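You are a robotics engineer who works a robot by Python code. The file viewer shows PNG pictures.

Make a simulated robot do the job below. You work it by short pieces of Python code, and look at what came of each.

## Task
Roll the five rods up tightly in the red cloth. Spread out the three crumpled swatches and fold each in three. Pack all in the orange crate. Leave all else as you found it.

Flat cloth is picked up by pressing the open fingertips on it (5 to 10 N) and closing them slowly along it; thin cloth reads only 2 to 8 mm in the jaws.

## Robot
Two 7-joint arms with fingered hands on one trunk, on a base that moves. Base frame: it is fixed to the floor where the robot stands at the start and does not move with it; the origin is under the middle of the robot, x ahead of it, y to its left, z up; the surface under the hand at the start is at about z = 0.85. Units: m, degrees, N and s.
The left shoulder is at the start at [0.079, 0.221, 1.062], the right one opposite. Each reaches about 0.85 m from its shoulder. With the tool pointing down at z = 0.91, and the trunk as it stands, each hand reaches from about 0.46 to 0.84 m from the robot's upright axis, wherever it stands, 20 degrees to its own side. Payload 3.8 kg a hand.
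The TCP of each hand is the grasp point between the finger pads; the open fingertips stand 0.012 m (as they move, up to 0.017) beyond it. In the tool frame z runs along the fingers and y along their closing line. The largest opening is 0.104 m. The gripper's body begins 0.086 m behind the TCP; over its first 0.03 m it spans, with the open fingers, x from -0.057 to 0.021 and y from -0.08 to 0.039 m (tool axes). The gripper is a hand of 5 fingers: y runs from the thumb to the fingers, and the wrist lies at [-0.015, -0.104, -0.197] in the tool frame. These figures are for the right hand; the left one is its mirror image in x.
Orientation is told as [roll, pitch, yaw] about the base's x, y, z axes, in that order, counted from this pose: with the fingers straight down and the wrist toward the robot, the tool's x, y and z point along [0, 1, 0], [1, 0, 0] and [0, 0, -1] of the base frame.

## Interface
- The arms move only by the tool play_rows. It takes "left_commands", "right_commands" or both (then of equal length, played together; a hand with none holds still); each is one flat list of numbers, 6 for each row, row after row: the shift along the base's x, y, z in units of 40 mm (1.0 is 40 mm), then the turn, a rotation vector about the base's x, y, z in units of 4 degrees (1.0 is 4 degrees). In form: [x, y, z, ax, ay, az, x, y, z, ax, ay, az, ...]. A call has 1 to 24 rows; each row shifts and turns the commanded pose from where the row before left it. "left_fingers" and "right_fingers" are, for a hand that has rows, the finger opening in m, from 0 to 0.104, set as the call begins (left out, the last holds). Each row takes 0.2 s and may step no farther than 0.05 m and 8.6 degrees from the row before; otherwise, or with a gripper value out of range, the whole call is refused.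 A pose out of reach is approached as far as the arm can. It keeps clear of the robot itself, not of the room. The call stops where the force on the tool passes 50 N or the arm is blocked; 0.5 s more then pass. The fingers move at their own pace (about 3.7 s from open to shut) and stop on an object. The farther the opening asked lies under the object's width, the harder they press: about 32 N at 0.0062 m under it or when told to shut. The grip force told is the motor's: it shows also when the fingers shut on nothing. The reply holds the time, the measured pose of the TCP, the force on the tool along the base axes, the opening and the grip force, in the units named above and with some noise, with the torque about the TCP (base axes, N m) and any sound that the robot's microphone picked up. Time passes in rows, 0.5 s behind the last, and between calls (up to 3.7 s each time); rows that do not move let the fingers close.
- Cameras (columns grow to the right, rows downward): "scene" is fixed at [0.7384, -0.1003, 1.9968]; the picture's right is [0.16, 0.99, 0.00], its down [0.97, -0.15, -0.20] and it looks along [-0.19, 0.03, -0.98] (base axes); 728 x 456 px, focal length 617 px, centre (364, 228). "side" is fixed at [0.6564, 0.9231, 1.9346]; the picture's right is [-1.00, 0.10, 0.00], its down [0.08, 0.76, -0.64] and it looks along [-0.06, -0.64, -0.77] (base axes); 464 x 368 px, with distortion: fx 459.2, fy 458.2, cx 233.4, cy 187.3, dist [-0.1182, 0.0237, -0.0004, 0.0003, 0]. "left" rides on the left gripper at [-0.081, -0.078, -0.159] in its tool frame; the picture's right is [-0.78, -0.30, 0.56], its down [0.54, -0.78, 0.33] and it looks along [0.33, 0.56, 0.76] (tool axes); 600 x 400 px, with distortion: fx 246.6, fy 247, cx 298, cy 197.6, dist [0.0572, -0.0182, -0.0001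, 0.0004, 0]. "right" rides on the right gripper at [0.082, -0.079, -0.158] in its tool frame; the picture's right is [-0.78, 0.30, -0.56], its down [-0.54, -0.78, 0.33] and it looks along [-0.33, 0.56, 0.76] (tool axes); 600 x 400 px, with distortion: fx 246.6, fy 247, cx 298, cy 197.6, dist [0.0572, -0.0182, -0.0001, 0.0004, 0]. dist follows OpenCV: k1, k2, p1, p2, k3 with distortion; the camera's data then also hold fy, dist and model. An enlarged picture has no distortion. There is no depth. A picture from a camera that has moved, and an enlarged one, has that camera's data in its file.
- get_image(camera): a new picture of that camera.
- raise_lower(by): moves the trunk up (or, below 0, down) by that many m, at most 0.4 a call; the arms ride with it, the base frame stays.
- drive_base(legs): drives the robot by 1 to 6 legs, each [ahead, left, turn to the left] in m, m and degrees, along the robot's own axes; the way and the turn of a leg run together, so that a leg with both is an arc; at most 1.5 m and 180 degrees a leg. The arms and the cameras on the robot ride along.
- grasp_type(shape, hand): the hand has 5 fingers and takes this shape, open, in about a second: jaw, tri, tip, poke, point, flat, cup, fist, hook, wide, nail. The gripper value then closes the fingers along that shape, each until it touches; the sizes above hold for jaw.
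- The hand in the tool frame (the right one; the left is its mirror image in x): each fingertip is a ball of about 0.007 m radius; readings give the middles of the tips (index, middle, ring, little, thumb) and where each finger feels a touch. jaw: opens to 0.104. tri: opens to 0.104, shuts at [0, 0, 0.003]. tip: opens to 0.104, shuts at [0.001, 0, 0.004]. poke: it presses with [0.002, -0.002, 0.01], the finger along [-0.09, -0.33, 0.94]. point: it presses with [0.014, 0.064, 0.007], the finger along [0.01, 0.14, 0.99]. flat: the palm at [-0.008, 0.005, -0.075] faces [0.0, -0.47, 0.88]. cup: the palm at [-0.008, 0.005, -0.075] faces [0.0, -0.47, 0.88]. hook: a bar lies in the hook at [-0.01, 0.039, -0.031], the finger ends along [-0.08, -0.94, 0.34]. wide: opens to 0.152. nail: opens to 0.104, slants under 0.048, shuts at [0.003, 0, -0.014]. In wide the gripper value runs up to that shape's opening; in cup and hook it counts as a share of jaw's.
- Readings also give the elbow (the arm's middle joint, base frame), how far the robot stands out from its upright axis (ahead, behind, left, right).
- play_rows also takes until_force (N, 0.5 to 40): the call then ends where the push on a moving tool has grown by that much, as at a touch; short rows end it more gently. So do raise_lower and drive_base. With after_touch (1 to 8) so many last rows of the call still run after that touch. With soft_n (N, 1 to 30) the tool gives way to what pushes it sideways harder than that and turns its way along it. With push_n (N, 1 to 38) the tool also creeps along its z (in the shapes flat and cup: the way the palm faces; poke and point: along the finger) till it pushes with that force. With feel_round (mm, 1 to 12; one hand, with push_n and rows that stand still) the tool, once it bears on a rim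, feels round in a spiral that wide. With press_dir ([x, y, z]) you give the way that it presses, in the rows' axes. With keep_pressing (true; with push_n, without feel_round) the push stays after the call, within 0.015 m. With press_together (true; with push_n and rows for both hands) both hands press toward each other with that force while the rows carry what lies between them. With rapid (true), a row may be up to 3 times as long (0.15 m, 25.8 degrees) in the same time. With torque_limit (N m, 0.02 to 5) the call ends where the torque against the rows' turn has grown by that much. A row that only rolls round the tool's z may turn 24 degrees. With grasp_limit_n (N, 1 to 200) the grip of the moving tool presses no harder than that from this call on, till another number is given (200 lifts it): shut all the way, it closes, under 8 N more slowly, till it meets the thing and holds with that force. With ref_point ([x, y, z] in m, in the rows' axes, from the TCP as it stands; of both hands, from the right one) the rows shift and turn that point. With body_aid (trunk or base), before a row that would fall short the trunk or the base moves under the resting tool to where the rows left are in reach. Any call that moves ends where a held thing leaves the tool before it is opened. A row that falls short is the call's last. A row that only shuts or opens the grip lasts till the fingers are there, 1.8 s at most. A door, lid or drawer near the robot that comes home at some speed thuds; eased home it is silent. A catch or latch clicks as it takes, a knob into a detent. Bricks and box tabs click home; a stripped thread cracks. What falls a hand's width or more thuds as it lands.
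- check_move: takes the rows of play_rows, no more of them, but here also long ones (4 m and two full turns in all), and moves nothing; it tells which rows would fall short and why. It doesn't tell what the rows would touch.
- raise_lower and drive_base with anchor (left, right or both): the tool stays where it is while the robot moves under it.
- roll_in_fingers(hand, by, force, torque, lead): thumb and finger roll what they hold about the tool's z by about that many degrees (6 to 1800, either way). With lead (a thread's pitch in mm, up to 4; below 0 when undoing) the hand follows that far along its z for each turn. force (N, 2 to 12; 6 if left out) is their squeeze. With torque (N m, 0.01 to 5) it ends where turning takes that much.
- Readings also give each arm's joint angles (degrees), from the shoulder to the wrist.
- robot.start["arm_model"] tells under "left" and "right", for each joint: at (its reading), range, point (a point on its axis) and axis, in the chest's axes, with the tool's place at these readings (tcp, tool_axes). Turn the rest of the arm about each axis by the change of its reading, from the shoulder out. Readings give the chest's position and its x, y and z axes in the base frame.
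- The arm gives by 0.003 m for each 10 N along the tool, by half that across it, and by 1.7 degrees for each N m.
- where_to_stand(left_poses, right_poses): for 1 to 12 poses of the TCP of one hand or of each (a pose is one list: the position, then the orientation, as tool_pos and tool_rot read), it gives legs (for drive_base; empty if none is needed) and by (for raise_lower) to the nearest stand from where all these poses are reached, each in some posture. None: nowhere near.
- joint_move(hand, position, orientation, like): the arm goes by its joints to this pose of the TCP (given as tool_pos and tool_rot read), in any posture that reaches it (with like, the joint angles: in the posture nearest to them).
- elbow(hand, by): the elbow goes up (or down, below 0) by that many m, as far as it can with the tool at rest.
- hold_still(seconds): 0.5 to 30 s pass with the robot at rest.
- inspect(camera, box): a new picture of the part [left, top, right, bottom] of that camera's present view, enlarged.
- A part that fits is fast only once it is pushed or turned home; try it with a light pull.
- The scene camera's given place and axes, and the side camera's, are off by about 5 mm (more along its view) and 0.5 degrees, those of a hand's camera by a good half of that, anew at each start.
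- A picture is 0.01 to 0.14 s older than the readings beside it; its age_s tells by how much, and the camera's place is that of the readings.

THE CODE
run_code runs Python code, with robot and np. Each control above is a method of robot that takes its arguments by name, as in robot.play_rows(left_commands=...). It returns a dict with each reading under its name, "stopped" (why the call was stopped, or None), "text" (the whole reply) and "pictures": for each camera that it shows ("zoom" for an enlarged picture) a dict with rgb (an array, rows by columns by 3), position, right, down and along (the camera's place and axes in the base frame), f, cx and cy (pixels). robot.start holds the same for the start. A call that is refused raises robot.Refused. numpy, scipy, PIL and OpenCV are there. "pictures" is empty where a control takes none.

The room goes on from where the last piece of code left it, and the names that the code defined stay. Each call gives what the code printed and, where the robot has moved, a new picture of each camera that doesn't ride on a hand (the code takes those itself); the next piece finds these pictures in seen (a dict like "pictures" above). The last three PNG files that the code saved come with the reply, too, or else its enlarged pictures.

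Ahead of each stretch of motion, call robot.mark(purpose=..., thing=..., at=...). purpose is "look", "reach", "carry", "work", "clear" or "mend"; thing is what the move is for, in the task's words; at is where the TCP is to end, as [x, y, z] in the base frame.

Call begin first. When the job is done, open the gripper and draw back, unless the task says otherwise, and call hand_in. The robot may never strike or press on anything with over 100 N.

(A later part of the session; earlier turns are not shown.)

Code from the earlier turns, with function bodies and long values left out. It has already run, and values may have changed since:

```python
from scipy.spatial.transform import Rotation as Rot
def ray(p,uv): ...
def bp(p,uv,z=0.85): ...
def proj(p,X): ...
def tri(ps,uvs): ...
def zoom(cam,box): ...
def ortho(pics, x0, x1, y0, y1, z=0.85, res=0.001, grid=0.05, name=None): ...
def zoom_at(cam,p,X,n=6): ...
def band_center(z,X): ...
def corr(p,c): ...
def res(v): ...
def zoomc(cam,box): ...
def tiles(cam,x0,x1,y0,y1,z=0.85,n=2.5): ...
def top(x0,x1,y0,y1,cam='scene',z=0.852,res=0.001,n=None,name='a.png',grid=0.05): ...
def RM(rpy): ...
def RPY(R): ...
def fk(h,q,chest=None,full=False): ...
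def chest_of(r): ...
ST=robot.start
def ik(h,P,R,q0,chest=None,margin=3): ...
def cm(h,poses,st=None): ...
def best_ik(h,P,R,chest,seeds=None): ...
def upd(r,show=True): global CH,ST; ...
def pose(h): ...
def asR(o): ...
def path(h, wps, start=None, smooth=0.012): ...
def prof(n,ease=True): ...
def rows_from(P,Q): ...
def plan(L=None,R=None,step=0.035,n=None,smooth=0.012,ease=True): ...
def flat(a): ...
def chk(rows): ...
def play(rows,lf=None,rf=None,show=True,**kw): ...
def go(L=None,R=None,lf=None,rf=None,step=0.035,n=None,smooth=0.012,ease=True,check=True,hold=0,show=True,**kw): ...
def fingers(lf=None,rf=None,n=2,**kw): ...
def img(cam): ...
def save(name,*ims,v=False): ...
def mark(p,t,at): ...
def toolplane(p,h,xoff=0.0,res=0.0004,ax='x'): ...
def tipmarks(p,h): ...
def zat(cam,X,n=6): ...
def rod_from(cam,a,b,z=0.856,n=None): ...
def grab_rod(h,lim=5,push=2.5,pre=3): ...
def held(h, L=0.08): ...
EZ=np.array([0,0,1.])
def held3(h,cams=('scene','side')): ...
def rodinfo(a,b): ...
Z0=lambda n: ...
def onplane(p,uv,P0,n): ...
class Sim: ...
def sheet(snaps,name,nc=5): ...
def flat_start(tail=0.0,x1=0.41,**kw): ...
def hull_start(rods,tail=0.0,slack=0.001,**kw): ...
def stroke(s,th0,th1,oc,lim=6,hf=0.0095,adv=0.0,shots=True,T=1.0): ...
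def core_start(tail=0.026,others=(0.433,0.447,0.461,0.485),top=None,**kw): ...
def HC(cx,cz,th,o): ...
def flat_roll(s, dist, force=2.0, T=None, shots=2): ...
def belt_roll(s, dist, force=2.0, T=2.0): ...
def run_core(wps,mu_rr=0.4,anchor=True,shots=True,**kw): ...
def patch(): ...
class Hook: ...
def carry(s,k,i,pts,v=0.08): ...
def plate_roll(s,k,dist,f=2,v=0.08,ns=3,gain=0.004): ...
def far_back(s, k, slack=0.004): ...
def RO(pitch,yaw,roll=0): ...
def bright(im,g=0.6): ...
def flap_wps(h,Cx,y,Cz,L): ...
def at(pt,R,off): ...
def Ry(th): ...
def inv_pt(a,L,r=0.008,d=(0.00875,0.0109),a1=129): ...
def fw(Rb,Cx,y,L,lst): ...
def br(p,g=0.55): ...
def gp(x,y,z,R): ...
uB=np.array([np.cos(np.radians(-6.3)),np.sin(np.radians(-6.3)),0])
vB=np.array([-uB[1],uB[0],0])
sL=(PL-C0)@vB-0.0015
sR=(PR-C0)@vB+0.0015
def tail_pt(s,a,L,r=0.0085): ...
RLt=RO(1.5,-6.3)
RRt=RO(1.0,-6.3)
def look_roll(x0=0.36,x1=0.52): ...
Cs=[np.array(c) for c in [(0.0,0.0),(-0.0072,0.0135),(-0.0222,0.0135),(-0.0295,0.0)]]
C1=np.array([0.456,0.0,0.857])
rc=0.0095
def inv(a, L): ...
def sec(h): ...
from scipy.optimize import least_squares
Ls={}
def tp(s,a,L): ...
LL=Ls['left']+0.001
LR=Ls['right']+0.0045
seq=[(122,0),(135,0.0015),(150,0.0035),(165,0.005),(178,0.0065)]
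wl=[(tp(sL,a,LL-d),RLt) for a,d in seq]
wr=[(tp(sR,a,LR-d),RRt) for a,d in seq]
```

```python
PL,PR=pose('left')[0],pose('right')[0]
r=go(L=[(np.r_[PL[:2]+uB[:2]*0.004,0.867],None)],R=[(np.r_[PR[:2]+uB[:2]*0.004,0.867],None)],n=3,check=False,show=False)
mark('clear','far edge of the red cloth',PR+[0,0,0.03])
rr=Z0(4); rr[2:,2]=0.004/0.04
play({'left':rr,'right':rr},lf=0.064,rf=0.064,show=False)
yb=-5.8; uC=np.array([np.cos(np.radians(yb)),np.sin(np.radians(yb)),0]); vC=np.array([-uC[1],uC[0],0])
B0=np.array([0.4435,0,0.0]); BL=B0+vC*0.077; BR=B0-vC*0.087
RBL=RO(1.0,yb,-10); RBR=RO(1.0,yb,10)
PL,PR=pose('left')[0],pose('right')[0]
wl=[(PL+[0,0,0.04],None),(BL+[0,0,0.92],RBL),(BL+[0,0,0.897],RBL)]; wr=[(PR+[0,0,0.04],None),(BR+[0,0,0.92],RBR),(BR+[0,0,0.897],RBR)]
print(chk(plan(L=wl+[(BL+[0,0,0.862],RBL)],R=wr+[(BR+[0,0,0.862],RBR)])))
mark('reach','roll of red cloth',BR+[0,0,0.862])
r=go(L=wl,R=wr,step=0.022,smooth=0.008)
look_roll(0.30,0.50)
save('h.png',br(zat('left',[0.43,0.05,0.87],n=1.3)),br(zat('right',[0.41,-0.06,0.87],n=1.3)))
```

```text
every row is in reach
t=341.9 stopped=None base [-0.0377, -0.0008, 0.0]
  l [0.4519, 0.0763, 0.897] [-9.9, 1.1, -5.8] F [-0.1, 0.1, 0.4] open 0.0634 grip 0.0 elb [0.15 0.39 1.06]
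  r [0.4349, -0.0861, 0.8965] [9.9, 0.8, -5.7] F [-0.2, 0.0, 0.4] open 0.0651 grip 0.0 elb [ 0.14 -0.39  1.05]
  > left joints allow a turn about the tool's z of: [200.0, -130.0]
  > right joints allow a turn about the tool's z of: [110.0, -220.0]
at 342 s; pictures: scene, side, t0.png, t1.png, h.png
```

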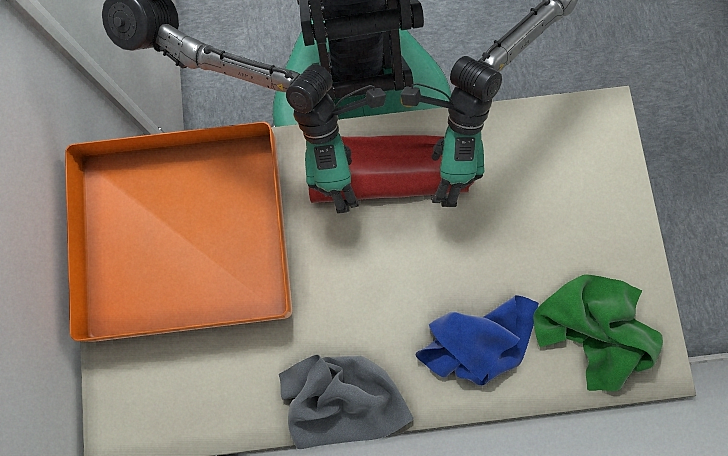

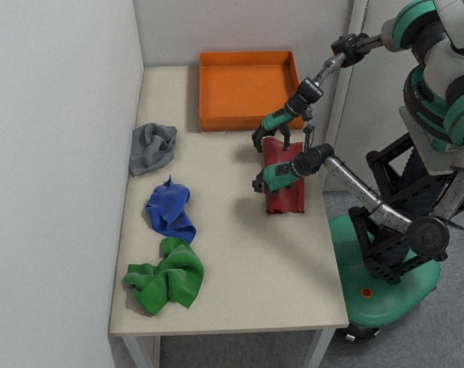

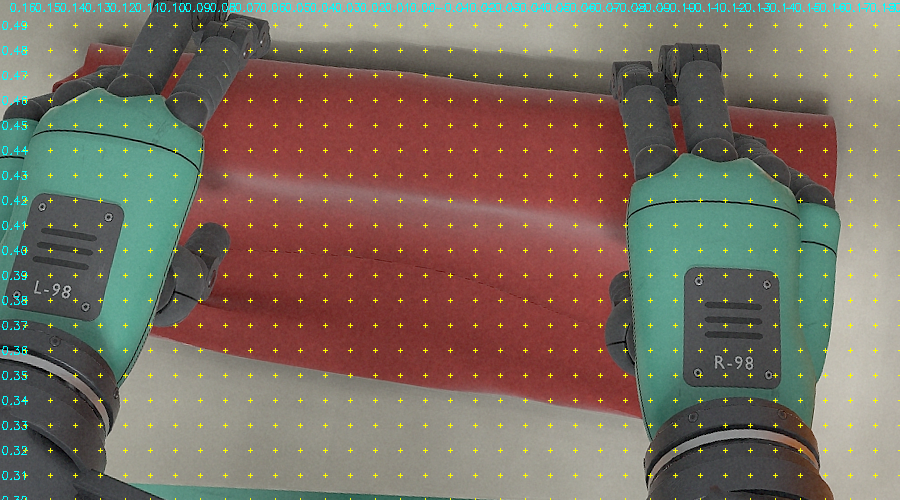

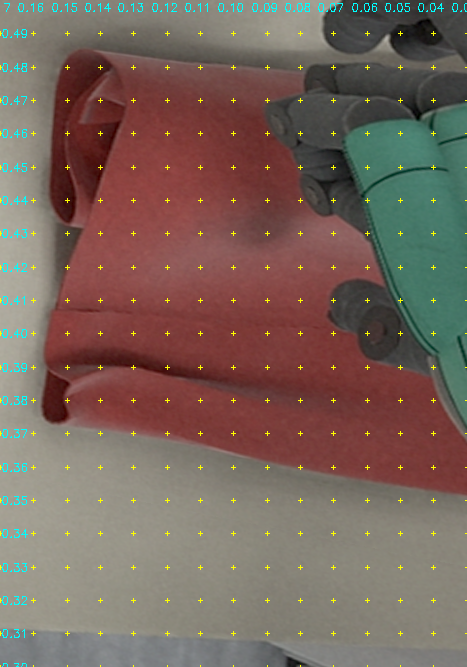

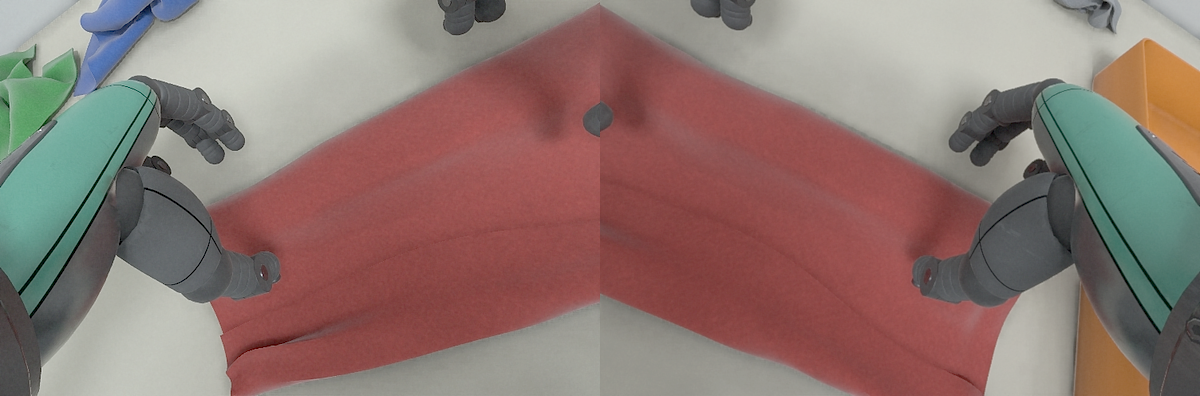

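```python
r=go(L=[(BL+[0,0,0.8635],RBL)],R=[(BR+[0,0,0.8635],RBR)],n=7,until_force=5,check=False)
hA=[br(zat('left',[0.43,0.06,0.87],n=1.6)),br(zat('right',[0.41,-0.07,0.87],n=1.6))]
save('h.png',*hA); look_roll(0.30,0.50)
```

```text
t=344.0 stopped=None base [-0.0377, -0.0007, 0.0]
  l [0.4514, 0.0764, 0.8642] [-9.9, 1.0, -5.8] F [0.5, -0.1, 0.0] open 0.0634 grip 0.0 elb [0.14 0.38 1.05]
  r [0.4349, -0.0864, 0.8637] [10.0, 1.4, -6.2] F [-0.6, -0.2, 0.3] open 0.0651 grip 0.1 elb [ 0.13 -0.38  1.04]
  > left joints allow a turn about the tool's z of: [190.0, -140.0]
  > right joints allow a turn about the tool's z of: [120.0, -220.0]
at 344 s; pictures: scene, side, h.png, t0.png, t1.png
```

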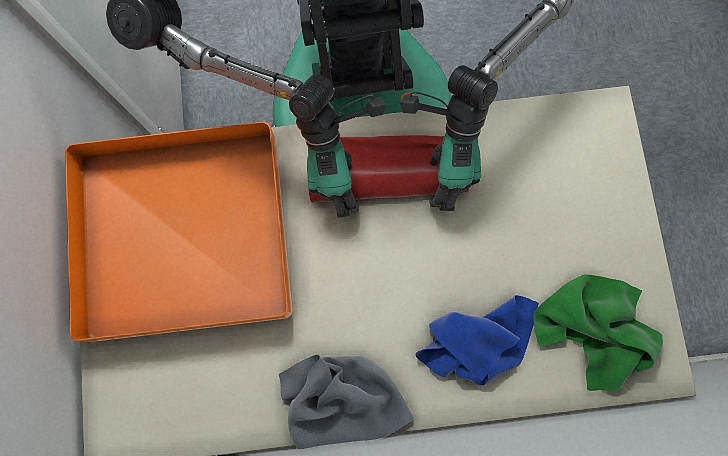

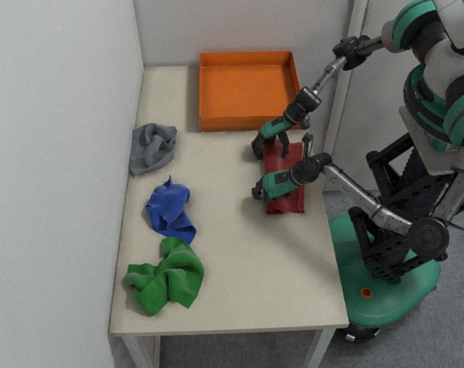

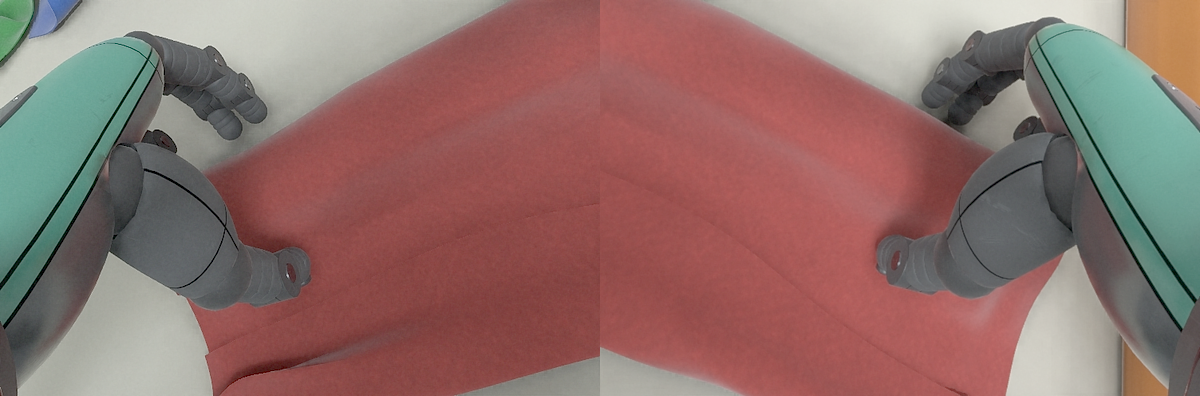

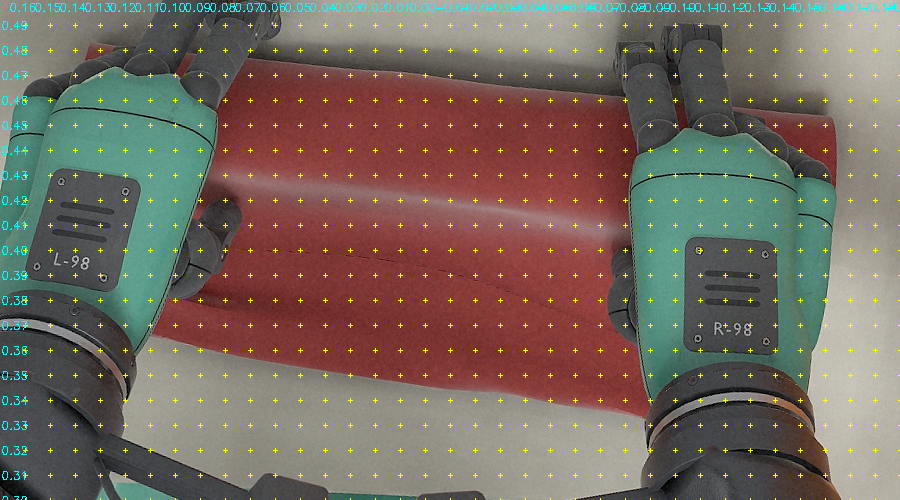

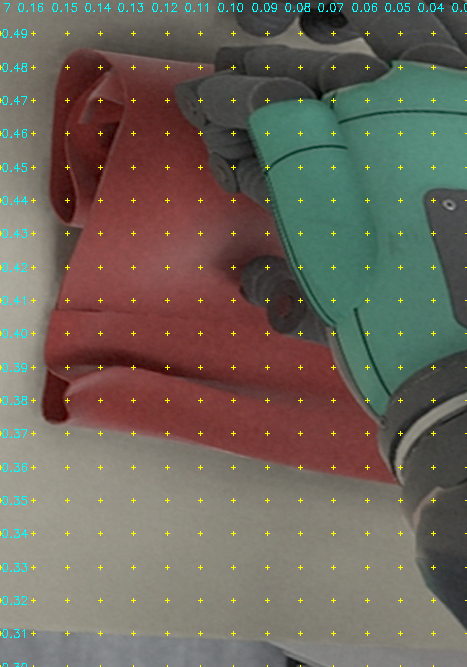

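```python
rl=Z0(9); rr=Z0(9); rl[:3,:3]=-uC*0.004/3/0.04; rr[:3,:3]=-uC*0.002/3/0.04; rl[0,2]=rr[0,2]=-0.0015/0.04
r=play({'left':rl,'right':rr},lf=0.02,rf=0.02,push_n=1.5,grasp_limit_n=5)
print(ST['left_fingertips'],ST['right_fingertips'])
hA=[br(zat('left',[0.43,0.06,0.87],n=1.6)),br(zat('right',[0.41,-0.07,0.87],n=1.6))]
save('h.png',*hA); look_roll(0.30,0.50)
```

```text
t=346.3 stopped=None base [-0.0377, -0.0007, 0.0]
  l [0.4468, 0.0772, 0.8655] [-9.9, 1.0, -5.8] F [0.3, 0.2, 3.0] open 0.034 grip 5.4 elb [0.14 0.39 1.05]
  r [0.4322, -0.0869, 0.8673] [10.0, 1.3, -6.2] F [0.6, 0.0, 3.5] open 0.034 grip 5.1 elb [ 0.13 -0.39  1.04]
  > left_mean force: [0.29, 0.31, 3.2]
  > right_mean force: [0.53, -0.03, 3.82]
  > left joints allow a turn about the tool's z of: [190.0, -130.0]
  > right joints allow a turn about the tool's z of: [60.0, -220.0]
[[-0.0094, 0.0219, 0.0042], [0.0081, 0.0227, 0.0037], [0.0248, -0.0068, -0.0641], [0.0378, -0.0055, -0.0695], [0.0006, -0.0308, 0.0032]] [[0.0092, 0.0213, 0.0042], [-0.0082, 0.0214, 0.0035], [-0.0253, -0.0058, -0.0646], [-0.0368, -0.0058, -0.0702], [0.0008, -0.0295, 0.003]]
at 349 s; pictures: scene, side, h.png, t0.png, t1.png
```

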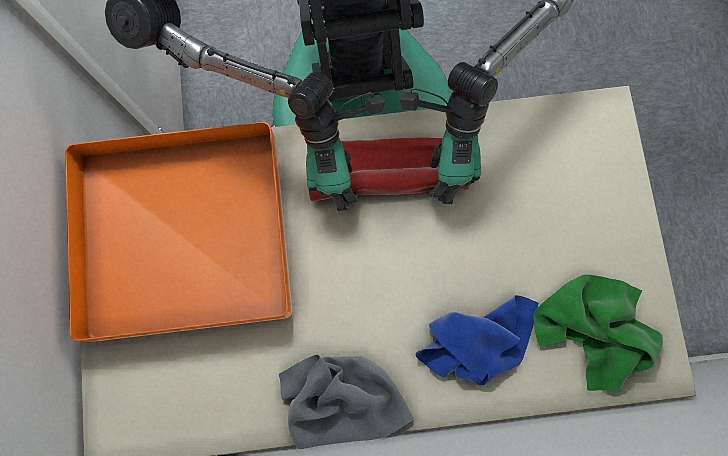

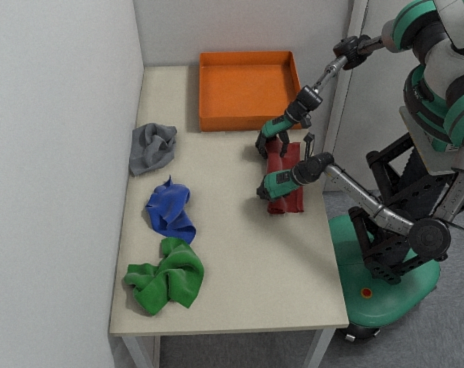

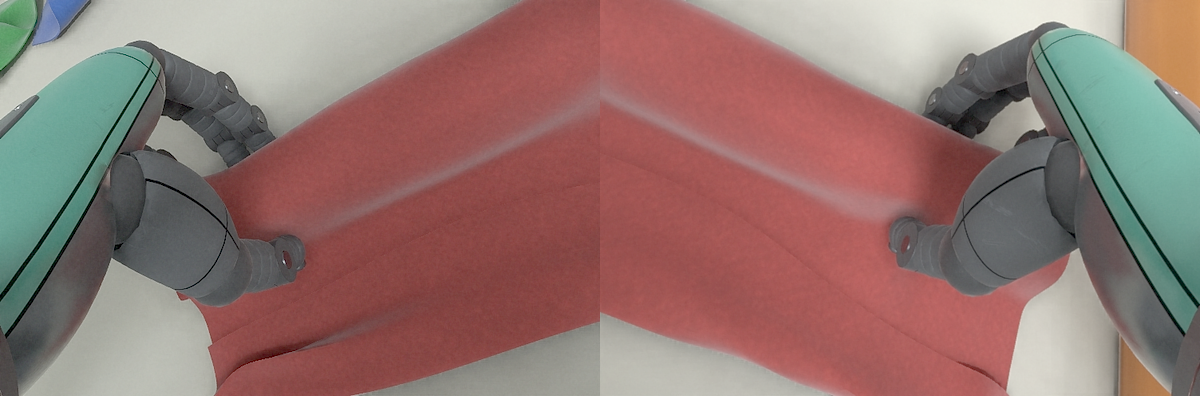

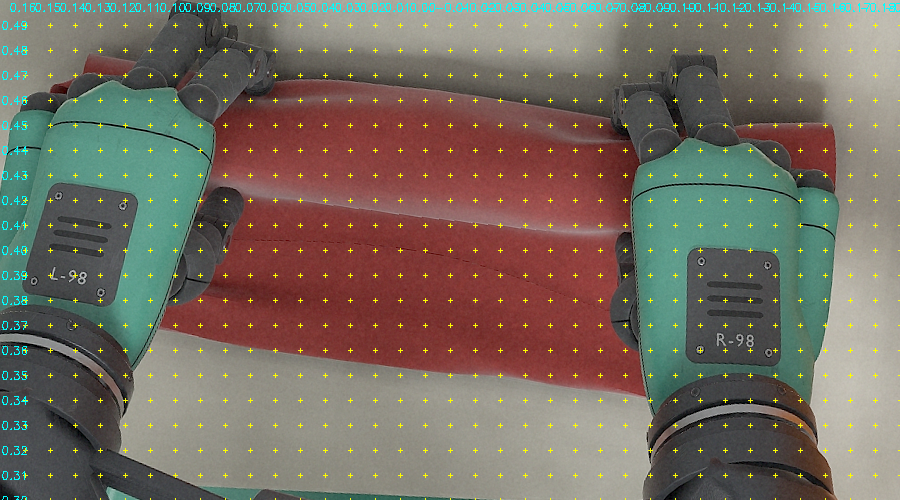

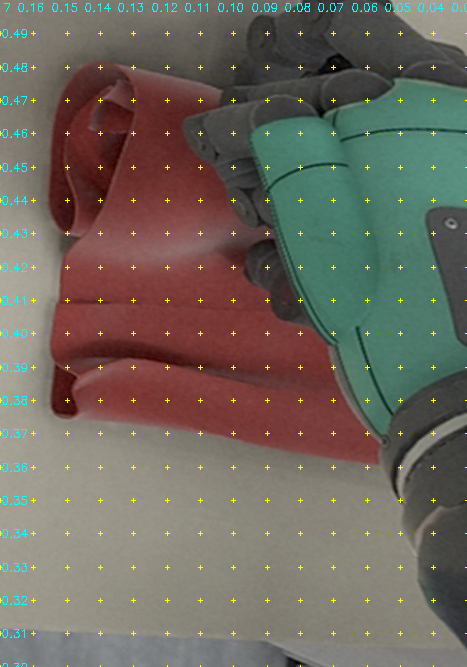

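```python
PL,PR=pose('left')[0],pose('right')[0]
play({'left':Z0(2),'right':Z0(2)},lf=0.047,rf=0.047,show=False)
r=go(L=[(np.r_[PL[:2]-uC[:2]*0.003,0.8612],RBL)],R=[(np.r_[PR[:2]-uC[:2]*0.003,0.8615],RBR)],n=3,ease=False,check=False)
r=play({'left':Z0(6),'right':Z0(6)},lf=0.03,rf=0.03,grasp_limit_n=5)
print(ST['left_fingertips'],ST['right_fingertips'])
hA=[br(zat('left',[0.43,0.06,0.87],n=1.6)),br(zat('right',[0.41,-0.07,0.87],n=1.6))]
save('h.png',*hA); look_roll(0.33,0.50)
```

```text
t=351.0 stopped=None base [-0.0377, -0.0007, 0.0]
  l [0.4443, 0.078, 0.8621] [-9.9, 0.9, -5.8] F [1.0, -0.1, 1.2] open 0.0462 grip 0.2 elb [0.14 0.39 1.05]
  r [0.43, -0.0867, 0.8625] [10.0, 0.8, -5.7] F [0.1, 0.3, 1.6] open 0.0471 grip 0.0 elb [ 0.13 -0.39  1.04]
  > left_touch: [-, [0.0125, 0.0289, 0.0117], -, -, -]
  > right_touch: [-, [-0.0126, 0.0297, 0.0125], -, -, -]
  > left joints allow a turn about the tool's z of: [200.0, -130.0]
  > right joints allow a turn about the tool's z of: [60.0, -220.0]
t=353.2 stopped=None base [-0.0377, -0.0007, 0.0]
  l [0.4442, 0.0777, 0.8632] [-10.0, 0.9, -5.8] F [0.9, -0.5, 3.5] open 0.0364 grip 5.5 elb [0.14 0.39 1.05]
  r [0.4302, -0.0866, 0.864] [10.0, 0.7, -5.7] F [0.4, -0.2, 3.8] open 0.0381 grip 4.9 elb [ 0.13 -0.39  1.04]
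  > left_mean force: [1.14, -0.29, 2.99]
  > right_mean force: [0.39, -0.15, 3.13]
  > left joints allow a turn about the tool's z of: [200.0, -130.0]
  > right joints allow a turn about the tool's z of: [60.0, -220.0]
[[-0.0092, 0.0259, 0.0042], [0.0094, 0.0274, 0.003], [0.0249, -0.0063, -0.0648], [0.0352, -0.0057, -0.0689], [0.0001, -0.0278, 0.0042]] [[0.0091, 0.0259, 0.0039], [-0.0086, 0.0255, 0.0044], [-0.0253, -0.0059, -0.0643], [-0.0366, -0.0066, -0.0687], [0.0001, -0.029, 0.0024]]
at 353 s; pictures: scene, side, h.png, t0.png, t1.png
```

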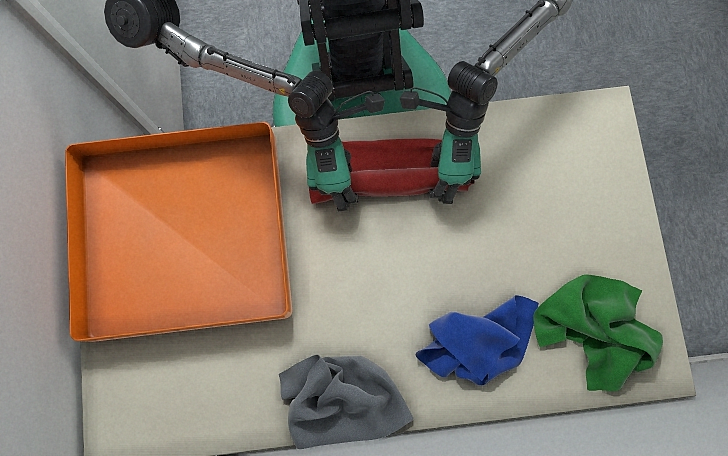

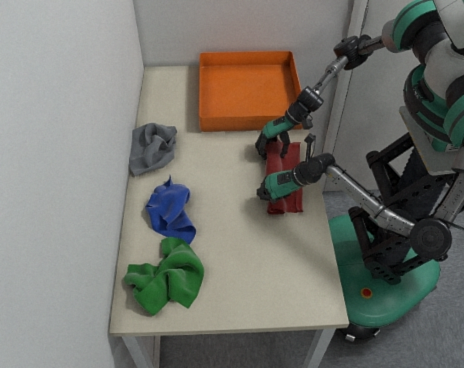

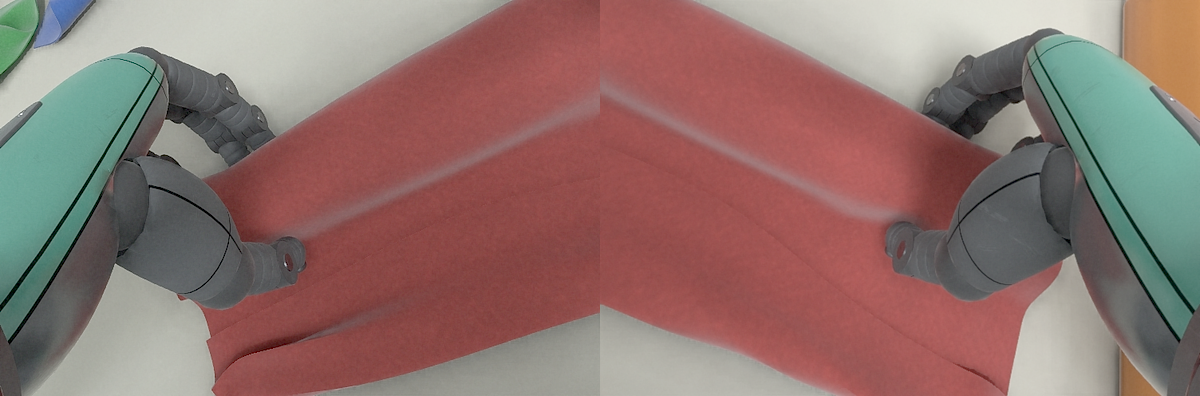

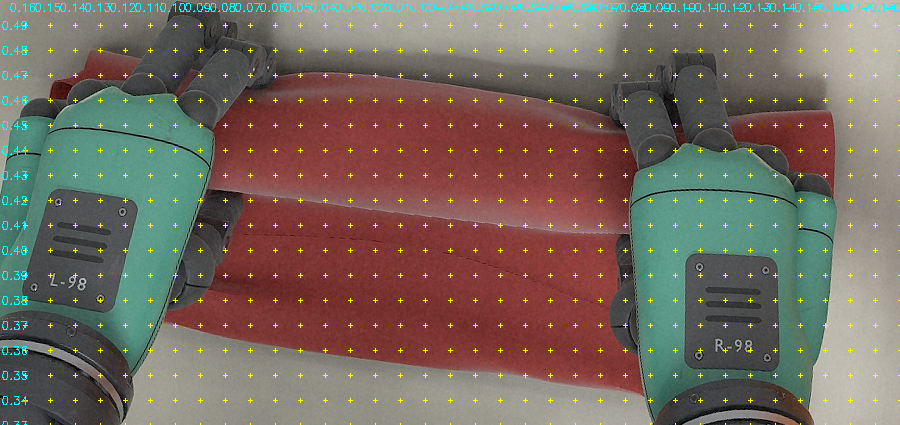

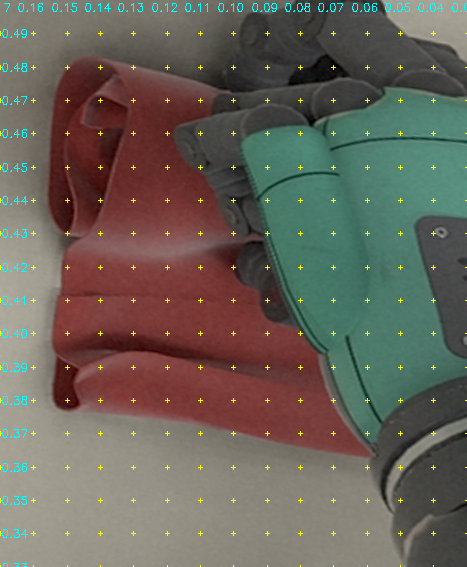

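```python
PL,PR=pose('left')[0],pose('right')[0]
mark('work','roll of red cloth',PR+[0.10,0,0.11])
r=go(L=[(PL+[0.003,0,0.022],None)],R=[(PR+[0.003,0,0.021],None)],n=5,check=False)
print(ST['left_fingertips'],ST['right_fingertips'])
hA=[br(zat('left',[0.43,0.03,0.885],n=1.4)),br(zat('right',[0.42,-0.04,0.885],n=1.4))]
save('h.png',*hA); save('h2.png',br(zat('side',[0.44,0.12,0.88],n=8),0.7),br(zat('scene',[0.44,0.0,0.88],n=4),0.7))
```

```text
t=354.7 stopped=None base [-0.0377, -0.0007, 0.0]
  l [0.4472, 0.0776, 0.8833] [-10.4, 1.1, -5.8] F [0.4, -0.1, 0.0] open 0.0255 grip 1.4 elb [0.14 0.39 1.05]
  r [0.4327, -0.0862, 0.8828] [9.9, 0.8, -5.7] F [-0.4, -0.3, 0.2] open 0.0276 grip 2.1 elb [ 0.13 -0.39  1.04]
  > left joints allow a turn about the tool's z of: [200.0, -70.0]
  > right joints allow a turn about the tool's z of: [60.0, -220.0]
[[-0.0079, 0.0191, 0.0038], [0.0098, 0.0196, 0.0038], [0.0244, -0.0045, -0.0631], [0.0373, -0.0064, -0.0678], [-0.0004, -0.0187, 0.0019]] [[0.0075, 0.017, 0.0023], [-0.0093, 0.0197, 0.0028], [-0.0249, -0.0053, -0.0639], [-0.0366, -0.0066, -0.0687], [0.0002, -0.0178, 0.0022]]
at 355 s; pictures: scene, side, h.png, h2.png
```

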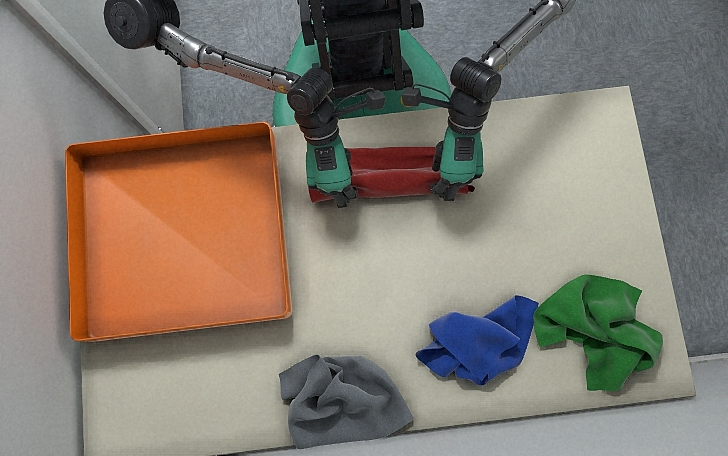

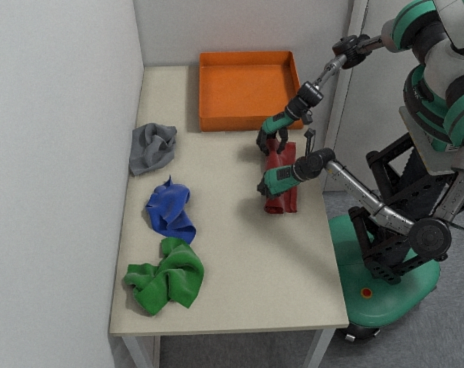

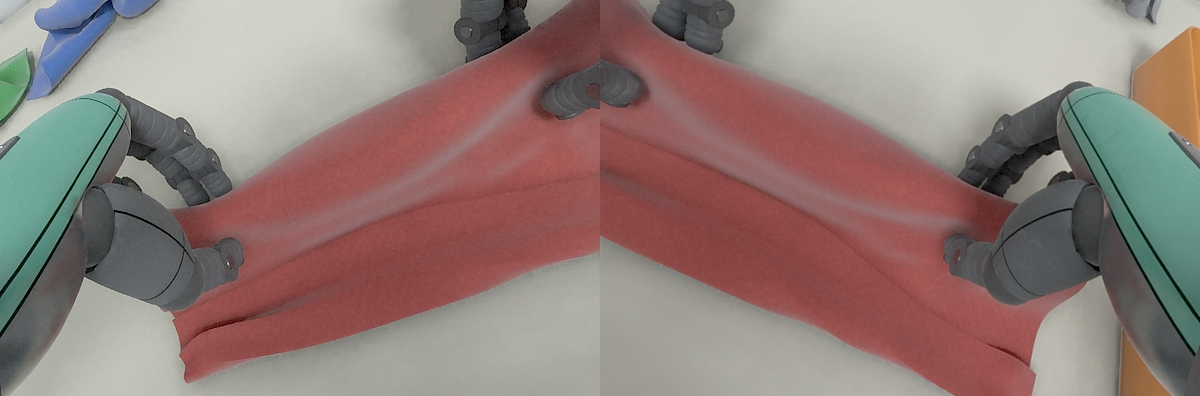

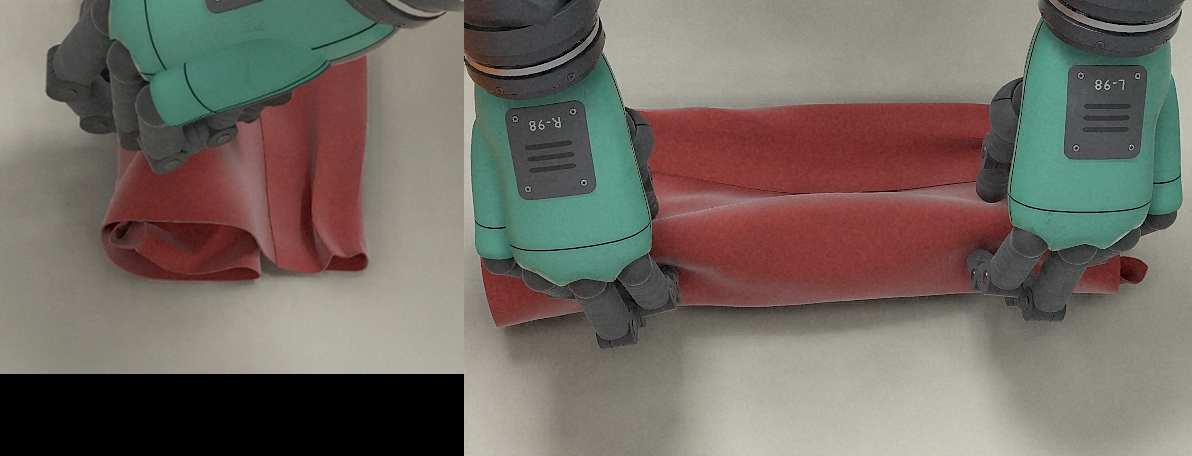

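```python
PL,PR=pose('left')[0],pose('right')[0]
offT=[0,-0.0515,0.0125]
RTL=RO(-18,yb,-10); RTR=RO(-18,yb,10)
tL=np.array([0.4085,0.081,0.0]); tR=np.array([0.392,-0.084,0.0])
mark('mend','red cloth',at(tR+[0,0,0.85],RTR,offT)[0])
play({'left':Z0(4),'right':Z0(4)},lf=0.08,rf=0.08,show=False)
wl=[at(tL+[0,0,0.876],RTL,offT),at(tL+[0,0,0.853],RTL,offT)]; wr=[at(tR+[0,0,0.876],RTR,offT),at(tR+[0,0,0.853],RTR,offT)]
r=go(L=wl,R=wr,n=9,smooth=0.005,show=False)
r=play({'left':Z0(3),'right':Z0(3)},push_n=2.0)
hA=[br(zat('left',[0.42,0.04,0.86],n=1.4)),br(zat('right',[0.41,-0.05,0.86],n=1.4))]
save('h.png',*hA); look_roll(0.33,0.50)
```

```text
t=359.9 stopped=None base [-0.0377, -0.0007, 0.0]
  l [0.4532, 0.0789, 0.88] [-9.9, -17.9, -5.8] F [-0.1, 0.5, 1.1] open 0.0803 grip 0.1 elb [0.1  0.4  1.04]
  r [0.4367, -0.0917, 0.8807] [10.2, -17.8, -5.5] F [-1.1, -0.3, 1.1] open 0.0804 grip 0.1 elb [ 0.1  -0.4   1.03]
  > left_mean force: [0.06, 0.64, 1.14]
  > right_mean force: [-1.11, -0.45, 1.19]
  > left joints allow a turn about the tool's z of: [50.0, -100.0]
  > right joints allow a turn about the tool's z of: [90.0, -60.0]
at 360 s; pictures: scene, side, h.png, t0.png, t1.png
```

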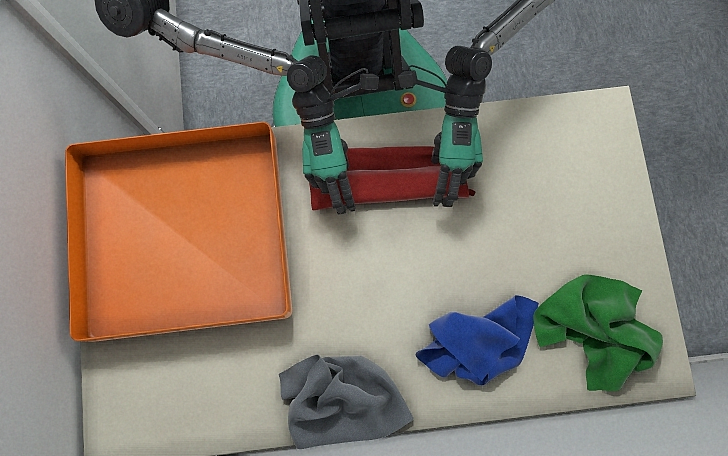

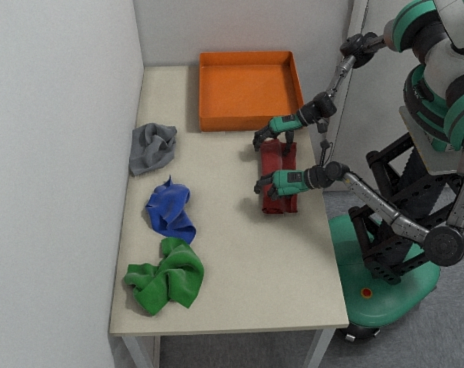

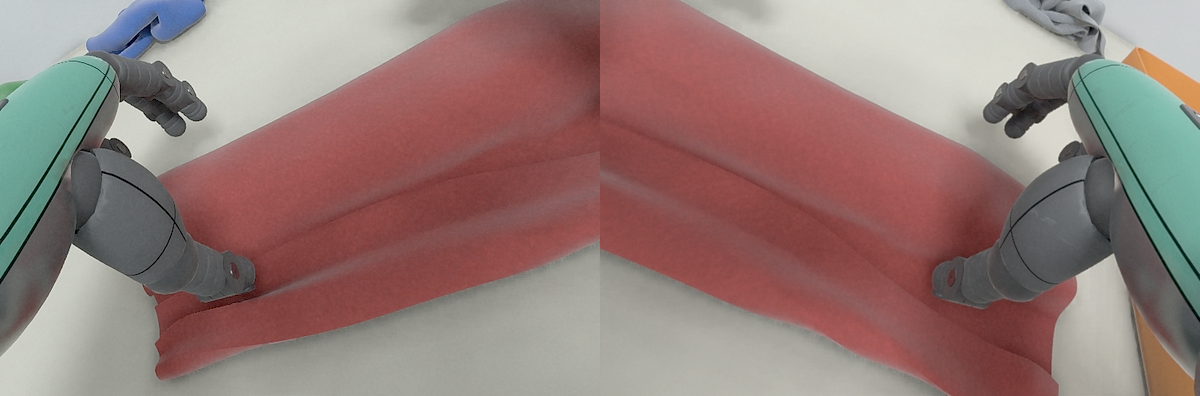

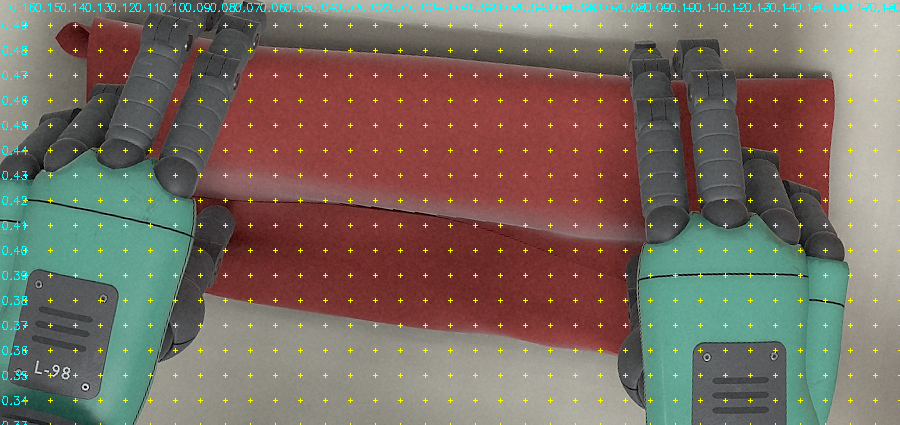

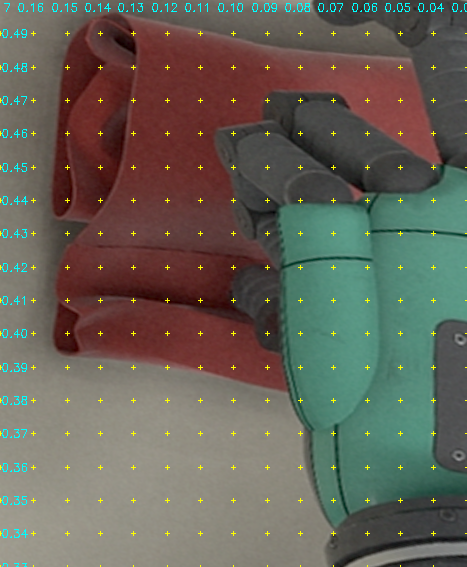

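```python
mark('mend','red cloth',pose('right')[0]-uC*0.024)
rr=Z0(8); rr[2:,:3]=-uC*0.004/0.04
r=play({'left':rr,'right':rr},push_n=2.5)
hA=[br(zat('left',[0.42,0.04,0.86],n=1.4)),br(zat('right',[0.41,-0.05,0.86],n=1.4))]
save('h.png',*hA); look_roll(0.32,0.50)
```

```text
t=362.0 stopped=None base [-0.0377, -0.0007, 0.0]
  l [0.4313, 0.0801, 0.8754] [-9.9, -17.8, -5.8] F [0.7, 0.8, 3.1] open 0.0798 grip 0.1 elb [0.08 0.41 1.04]
  r [0.4143, -0.0878, 0.8759] [10.2, -17.8, -5.5] F [-1.2, -0.4, 1.1] open 0.0803 grip 0.2 elb [ 0.08 -0.41  1.03]
  > left joints allow a turn about the tool's z of: [50.0, -100.0]
  > right joints allow a turn about the tool's z of: [90.0, -70.0]
at 362 s; pictures: scene, side, h.png, t0.png, t1.png
```

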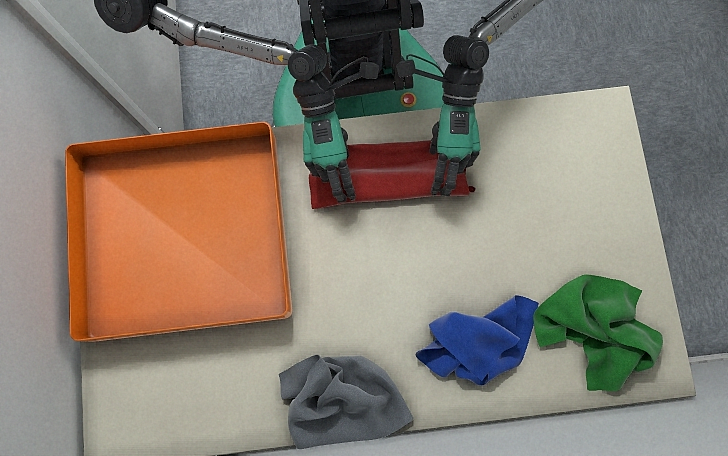

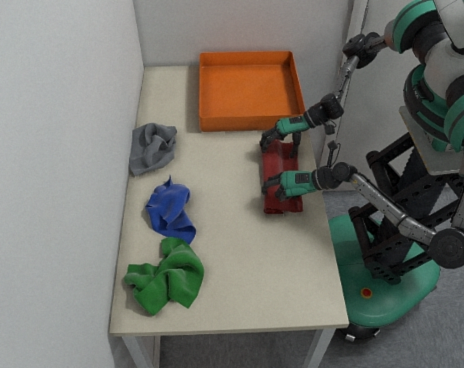

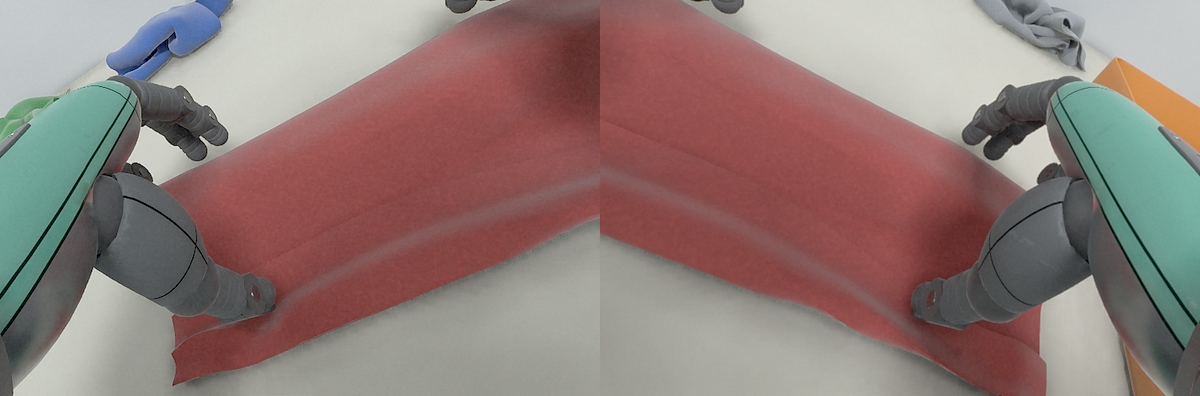

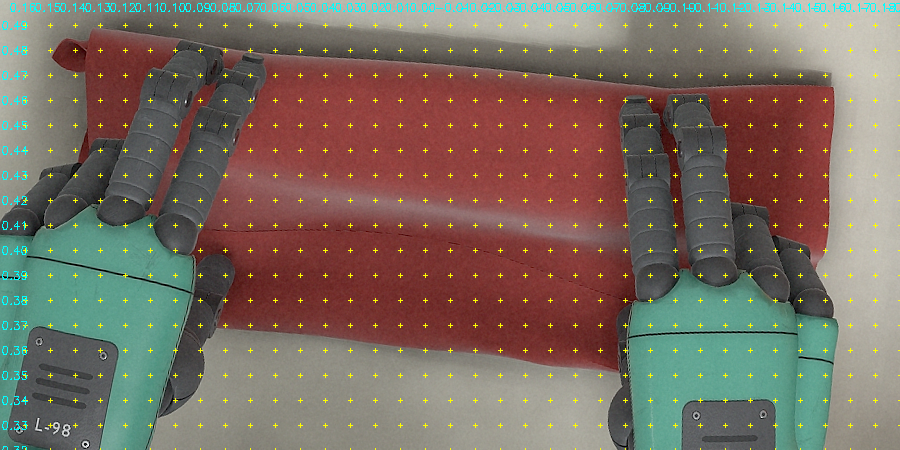

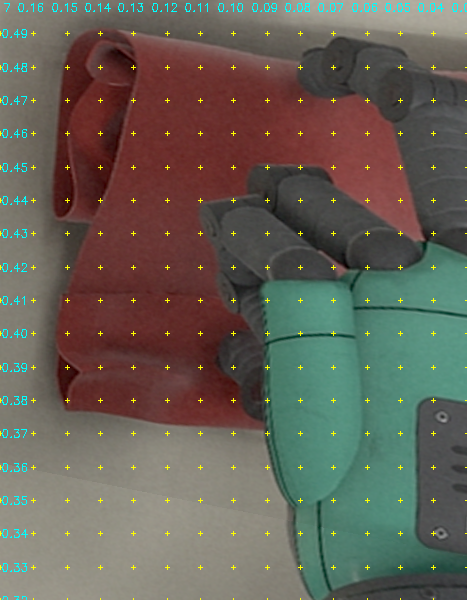

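```python
def drag_rows(h,d,dpitch,n,pre=2):
    P,R=pose(h); pt=P+R@np.array(offT)
    R2=Rot.from_rotvec(vC*np.radians(dpitch)).as_matrix()@R
    rows=plan(**{('L' if h=='left' else 'R'):[at(pt-uC*d,R2,offT)]},n=n,ease=False,smooth=0)[h]
    return np.vstack([Z0(pre),rows])
mark('mend','red cloth',pose('right')[0]-uC*0.02)
r=play({'left':drag_rows('left',0.016,-4,6),'right':drag_rows('right',0.020,-4,6)},push_n=3.2)
hA=[br(zat('left',[0.42,0.04,0.86],n=1.4)),br(zat('right',[0.41,-0.05,0.86],n=1.4))]
save('h.png',*hA); look_roll(0.32,0.50)
```

```text
t=364.1 stopped=None base [-0.0377, -0.0008, 0.0]
  l [0.4141, 0.0809, 0.878] [-10.0, -21.5, -5.8] F [1.4, 0.7, 7.6] open 0.079 grip 0.0 elb [0.07 0.42 1.03]
  r [0.3939, -0.0853, 0.8786] [10.4, -21.9, -5.6] F [0.0, -1.1, 7.9] open 0.0796 grip 0.1 elb [ 0.07 -0.41  1.03]
  > right_touch: [-, -, -, -, [-0.0044, -0.0517, 0.0113]]
  > left joints allow a turn about the tool's z of: [60.0, -110.0]
  > right joints allow a turn about the tool's z of: [100.0, -80.0]
at 364 s; pictures: scene, side, h.png, t0.png, t1.png
```

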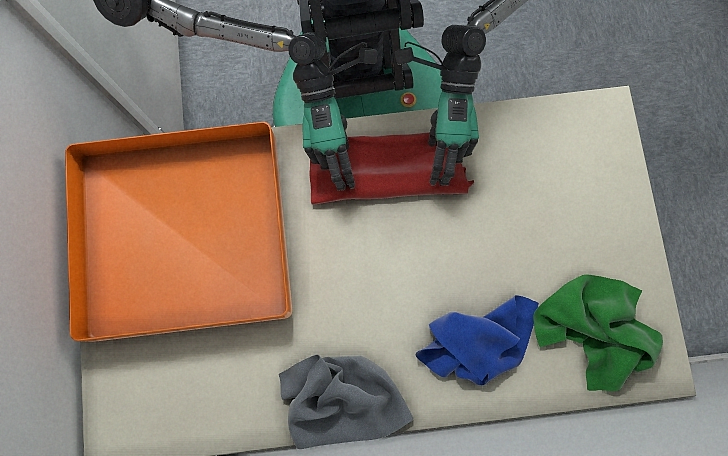

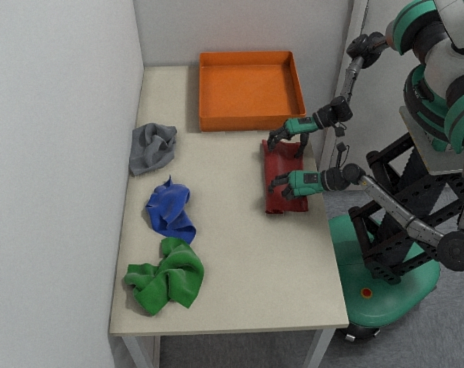

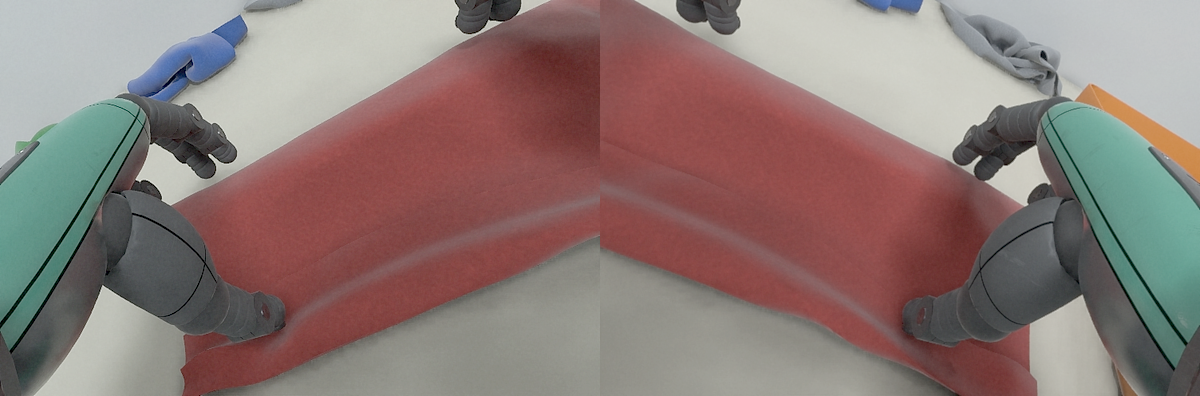

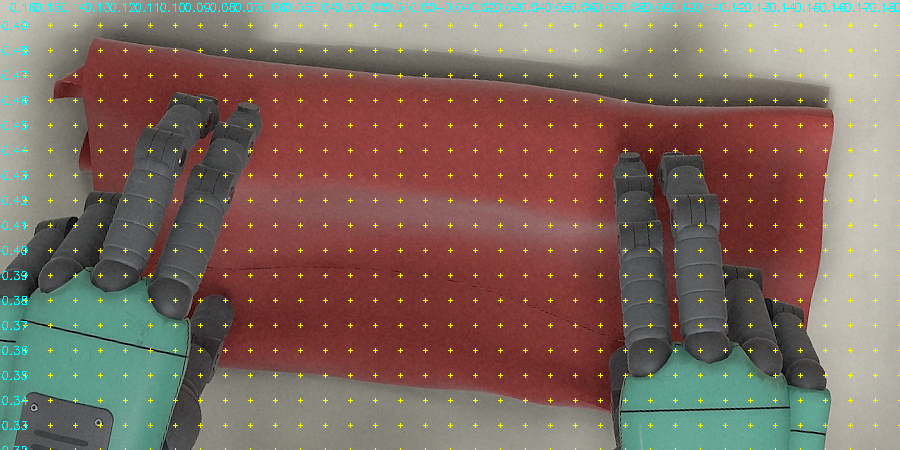

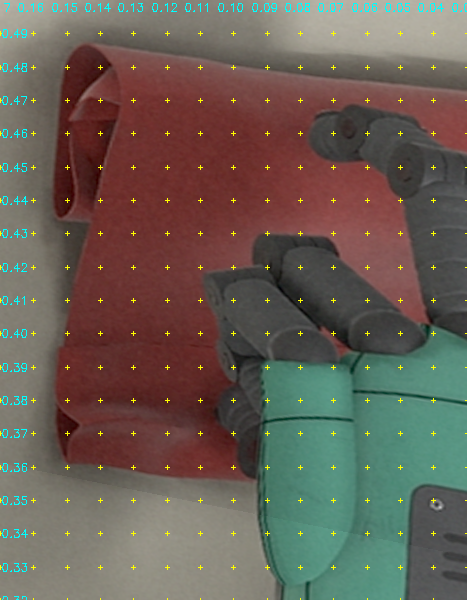

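```python
import matplotlib; matplotlib.use('Agg'); import matplotlib.pyplot as plt
def redmask(im):
    im=im.astype(float)+1; return (im[...,0]>1.6*im[...,1])&(im[...,0]>1.6*im[...,2])&(im[...,1]<1.45*im[...,2])&(im[...,0]>18)
def hull_sec(pics,O,u,v,s,ur=(-0.07,0.07),zr=(0.849,0.91)):
    us=np.arange(*ur,0.0005); zs=np.arange(*zr,0.0005); UU,ZZ=np.meshgrid(us,zs)
    P=O[None]+UU.ravel()[:,None]*u+s*v+ZZ.ravel()[:,None]*EZ; out=[]
    for p in pics:
        uv=proj(p,P); H,W=p['rgb'].shape[:2]; m=redmask(p['rgb'])
        ok=(uv[:,0]>=0)&(uv[:,0]<W-1)&(uv[:,1]>=0)&(uv[:,1]<H-1); val=np.ones(len(P),bool)
        val[ok]=m[np.round(uv[ok,1]).astype(int),np.round(uv[ok,0]).astype(int)]
        out.append(val.reshape(UU.shape))
    return us,zs,out
O=np.array([0.4365,0,0.0])
pics=[zat('left',[0.44,0,0.865],1.2),zat('right',[0.44,0,0.865],1.2),zat('scene',[0.44,0,0.865],6),zat('side',[0.44,0,0.865],6)]
fig,ax=plt.subplots(3,1,figsize=(9,10))
for a,s in zip(ax,(0.04,0.0,-0.04)):
    us,zs,ms=hull_sec(pics,O,uC,vC,s)
    a.imshow(sum(m.astype(float)*w for m,w in zip(ms,(1,1.3,1.6,0.7))),origin='lower',extent=[us[0],us[-1],zs[0],zs[-1]]); a.grid(alpha=.3)
    for c in [(-0.014,0.8565),(0,0.8565),(0.014,0.8565),(-0.007,0.869),(0.007,0.869)]: a.add_patch(plt.Circle(c,0.007,fill=False,color='r'))
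plt.tight_layout(); plt.savefig('h.png',dpi=80); plt.close()
```

```text
Traceback (most recent call last):
  File "code124", line 1, in <module>
    import matplotlib; matplotlib.use('Agg'); import matplotlib.pyplot as plt
    ^^^^^^^^^^^^^^^^^
ModuleNotFoundError: No module named 'matplotlib'
at 364 s; pictures: none, as the robot has not moved
```

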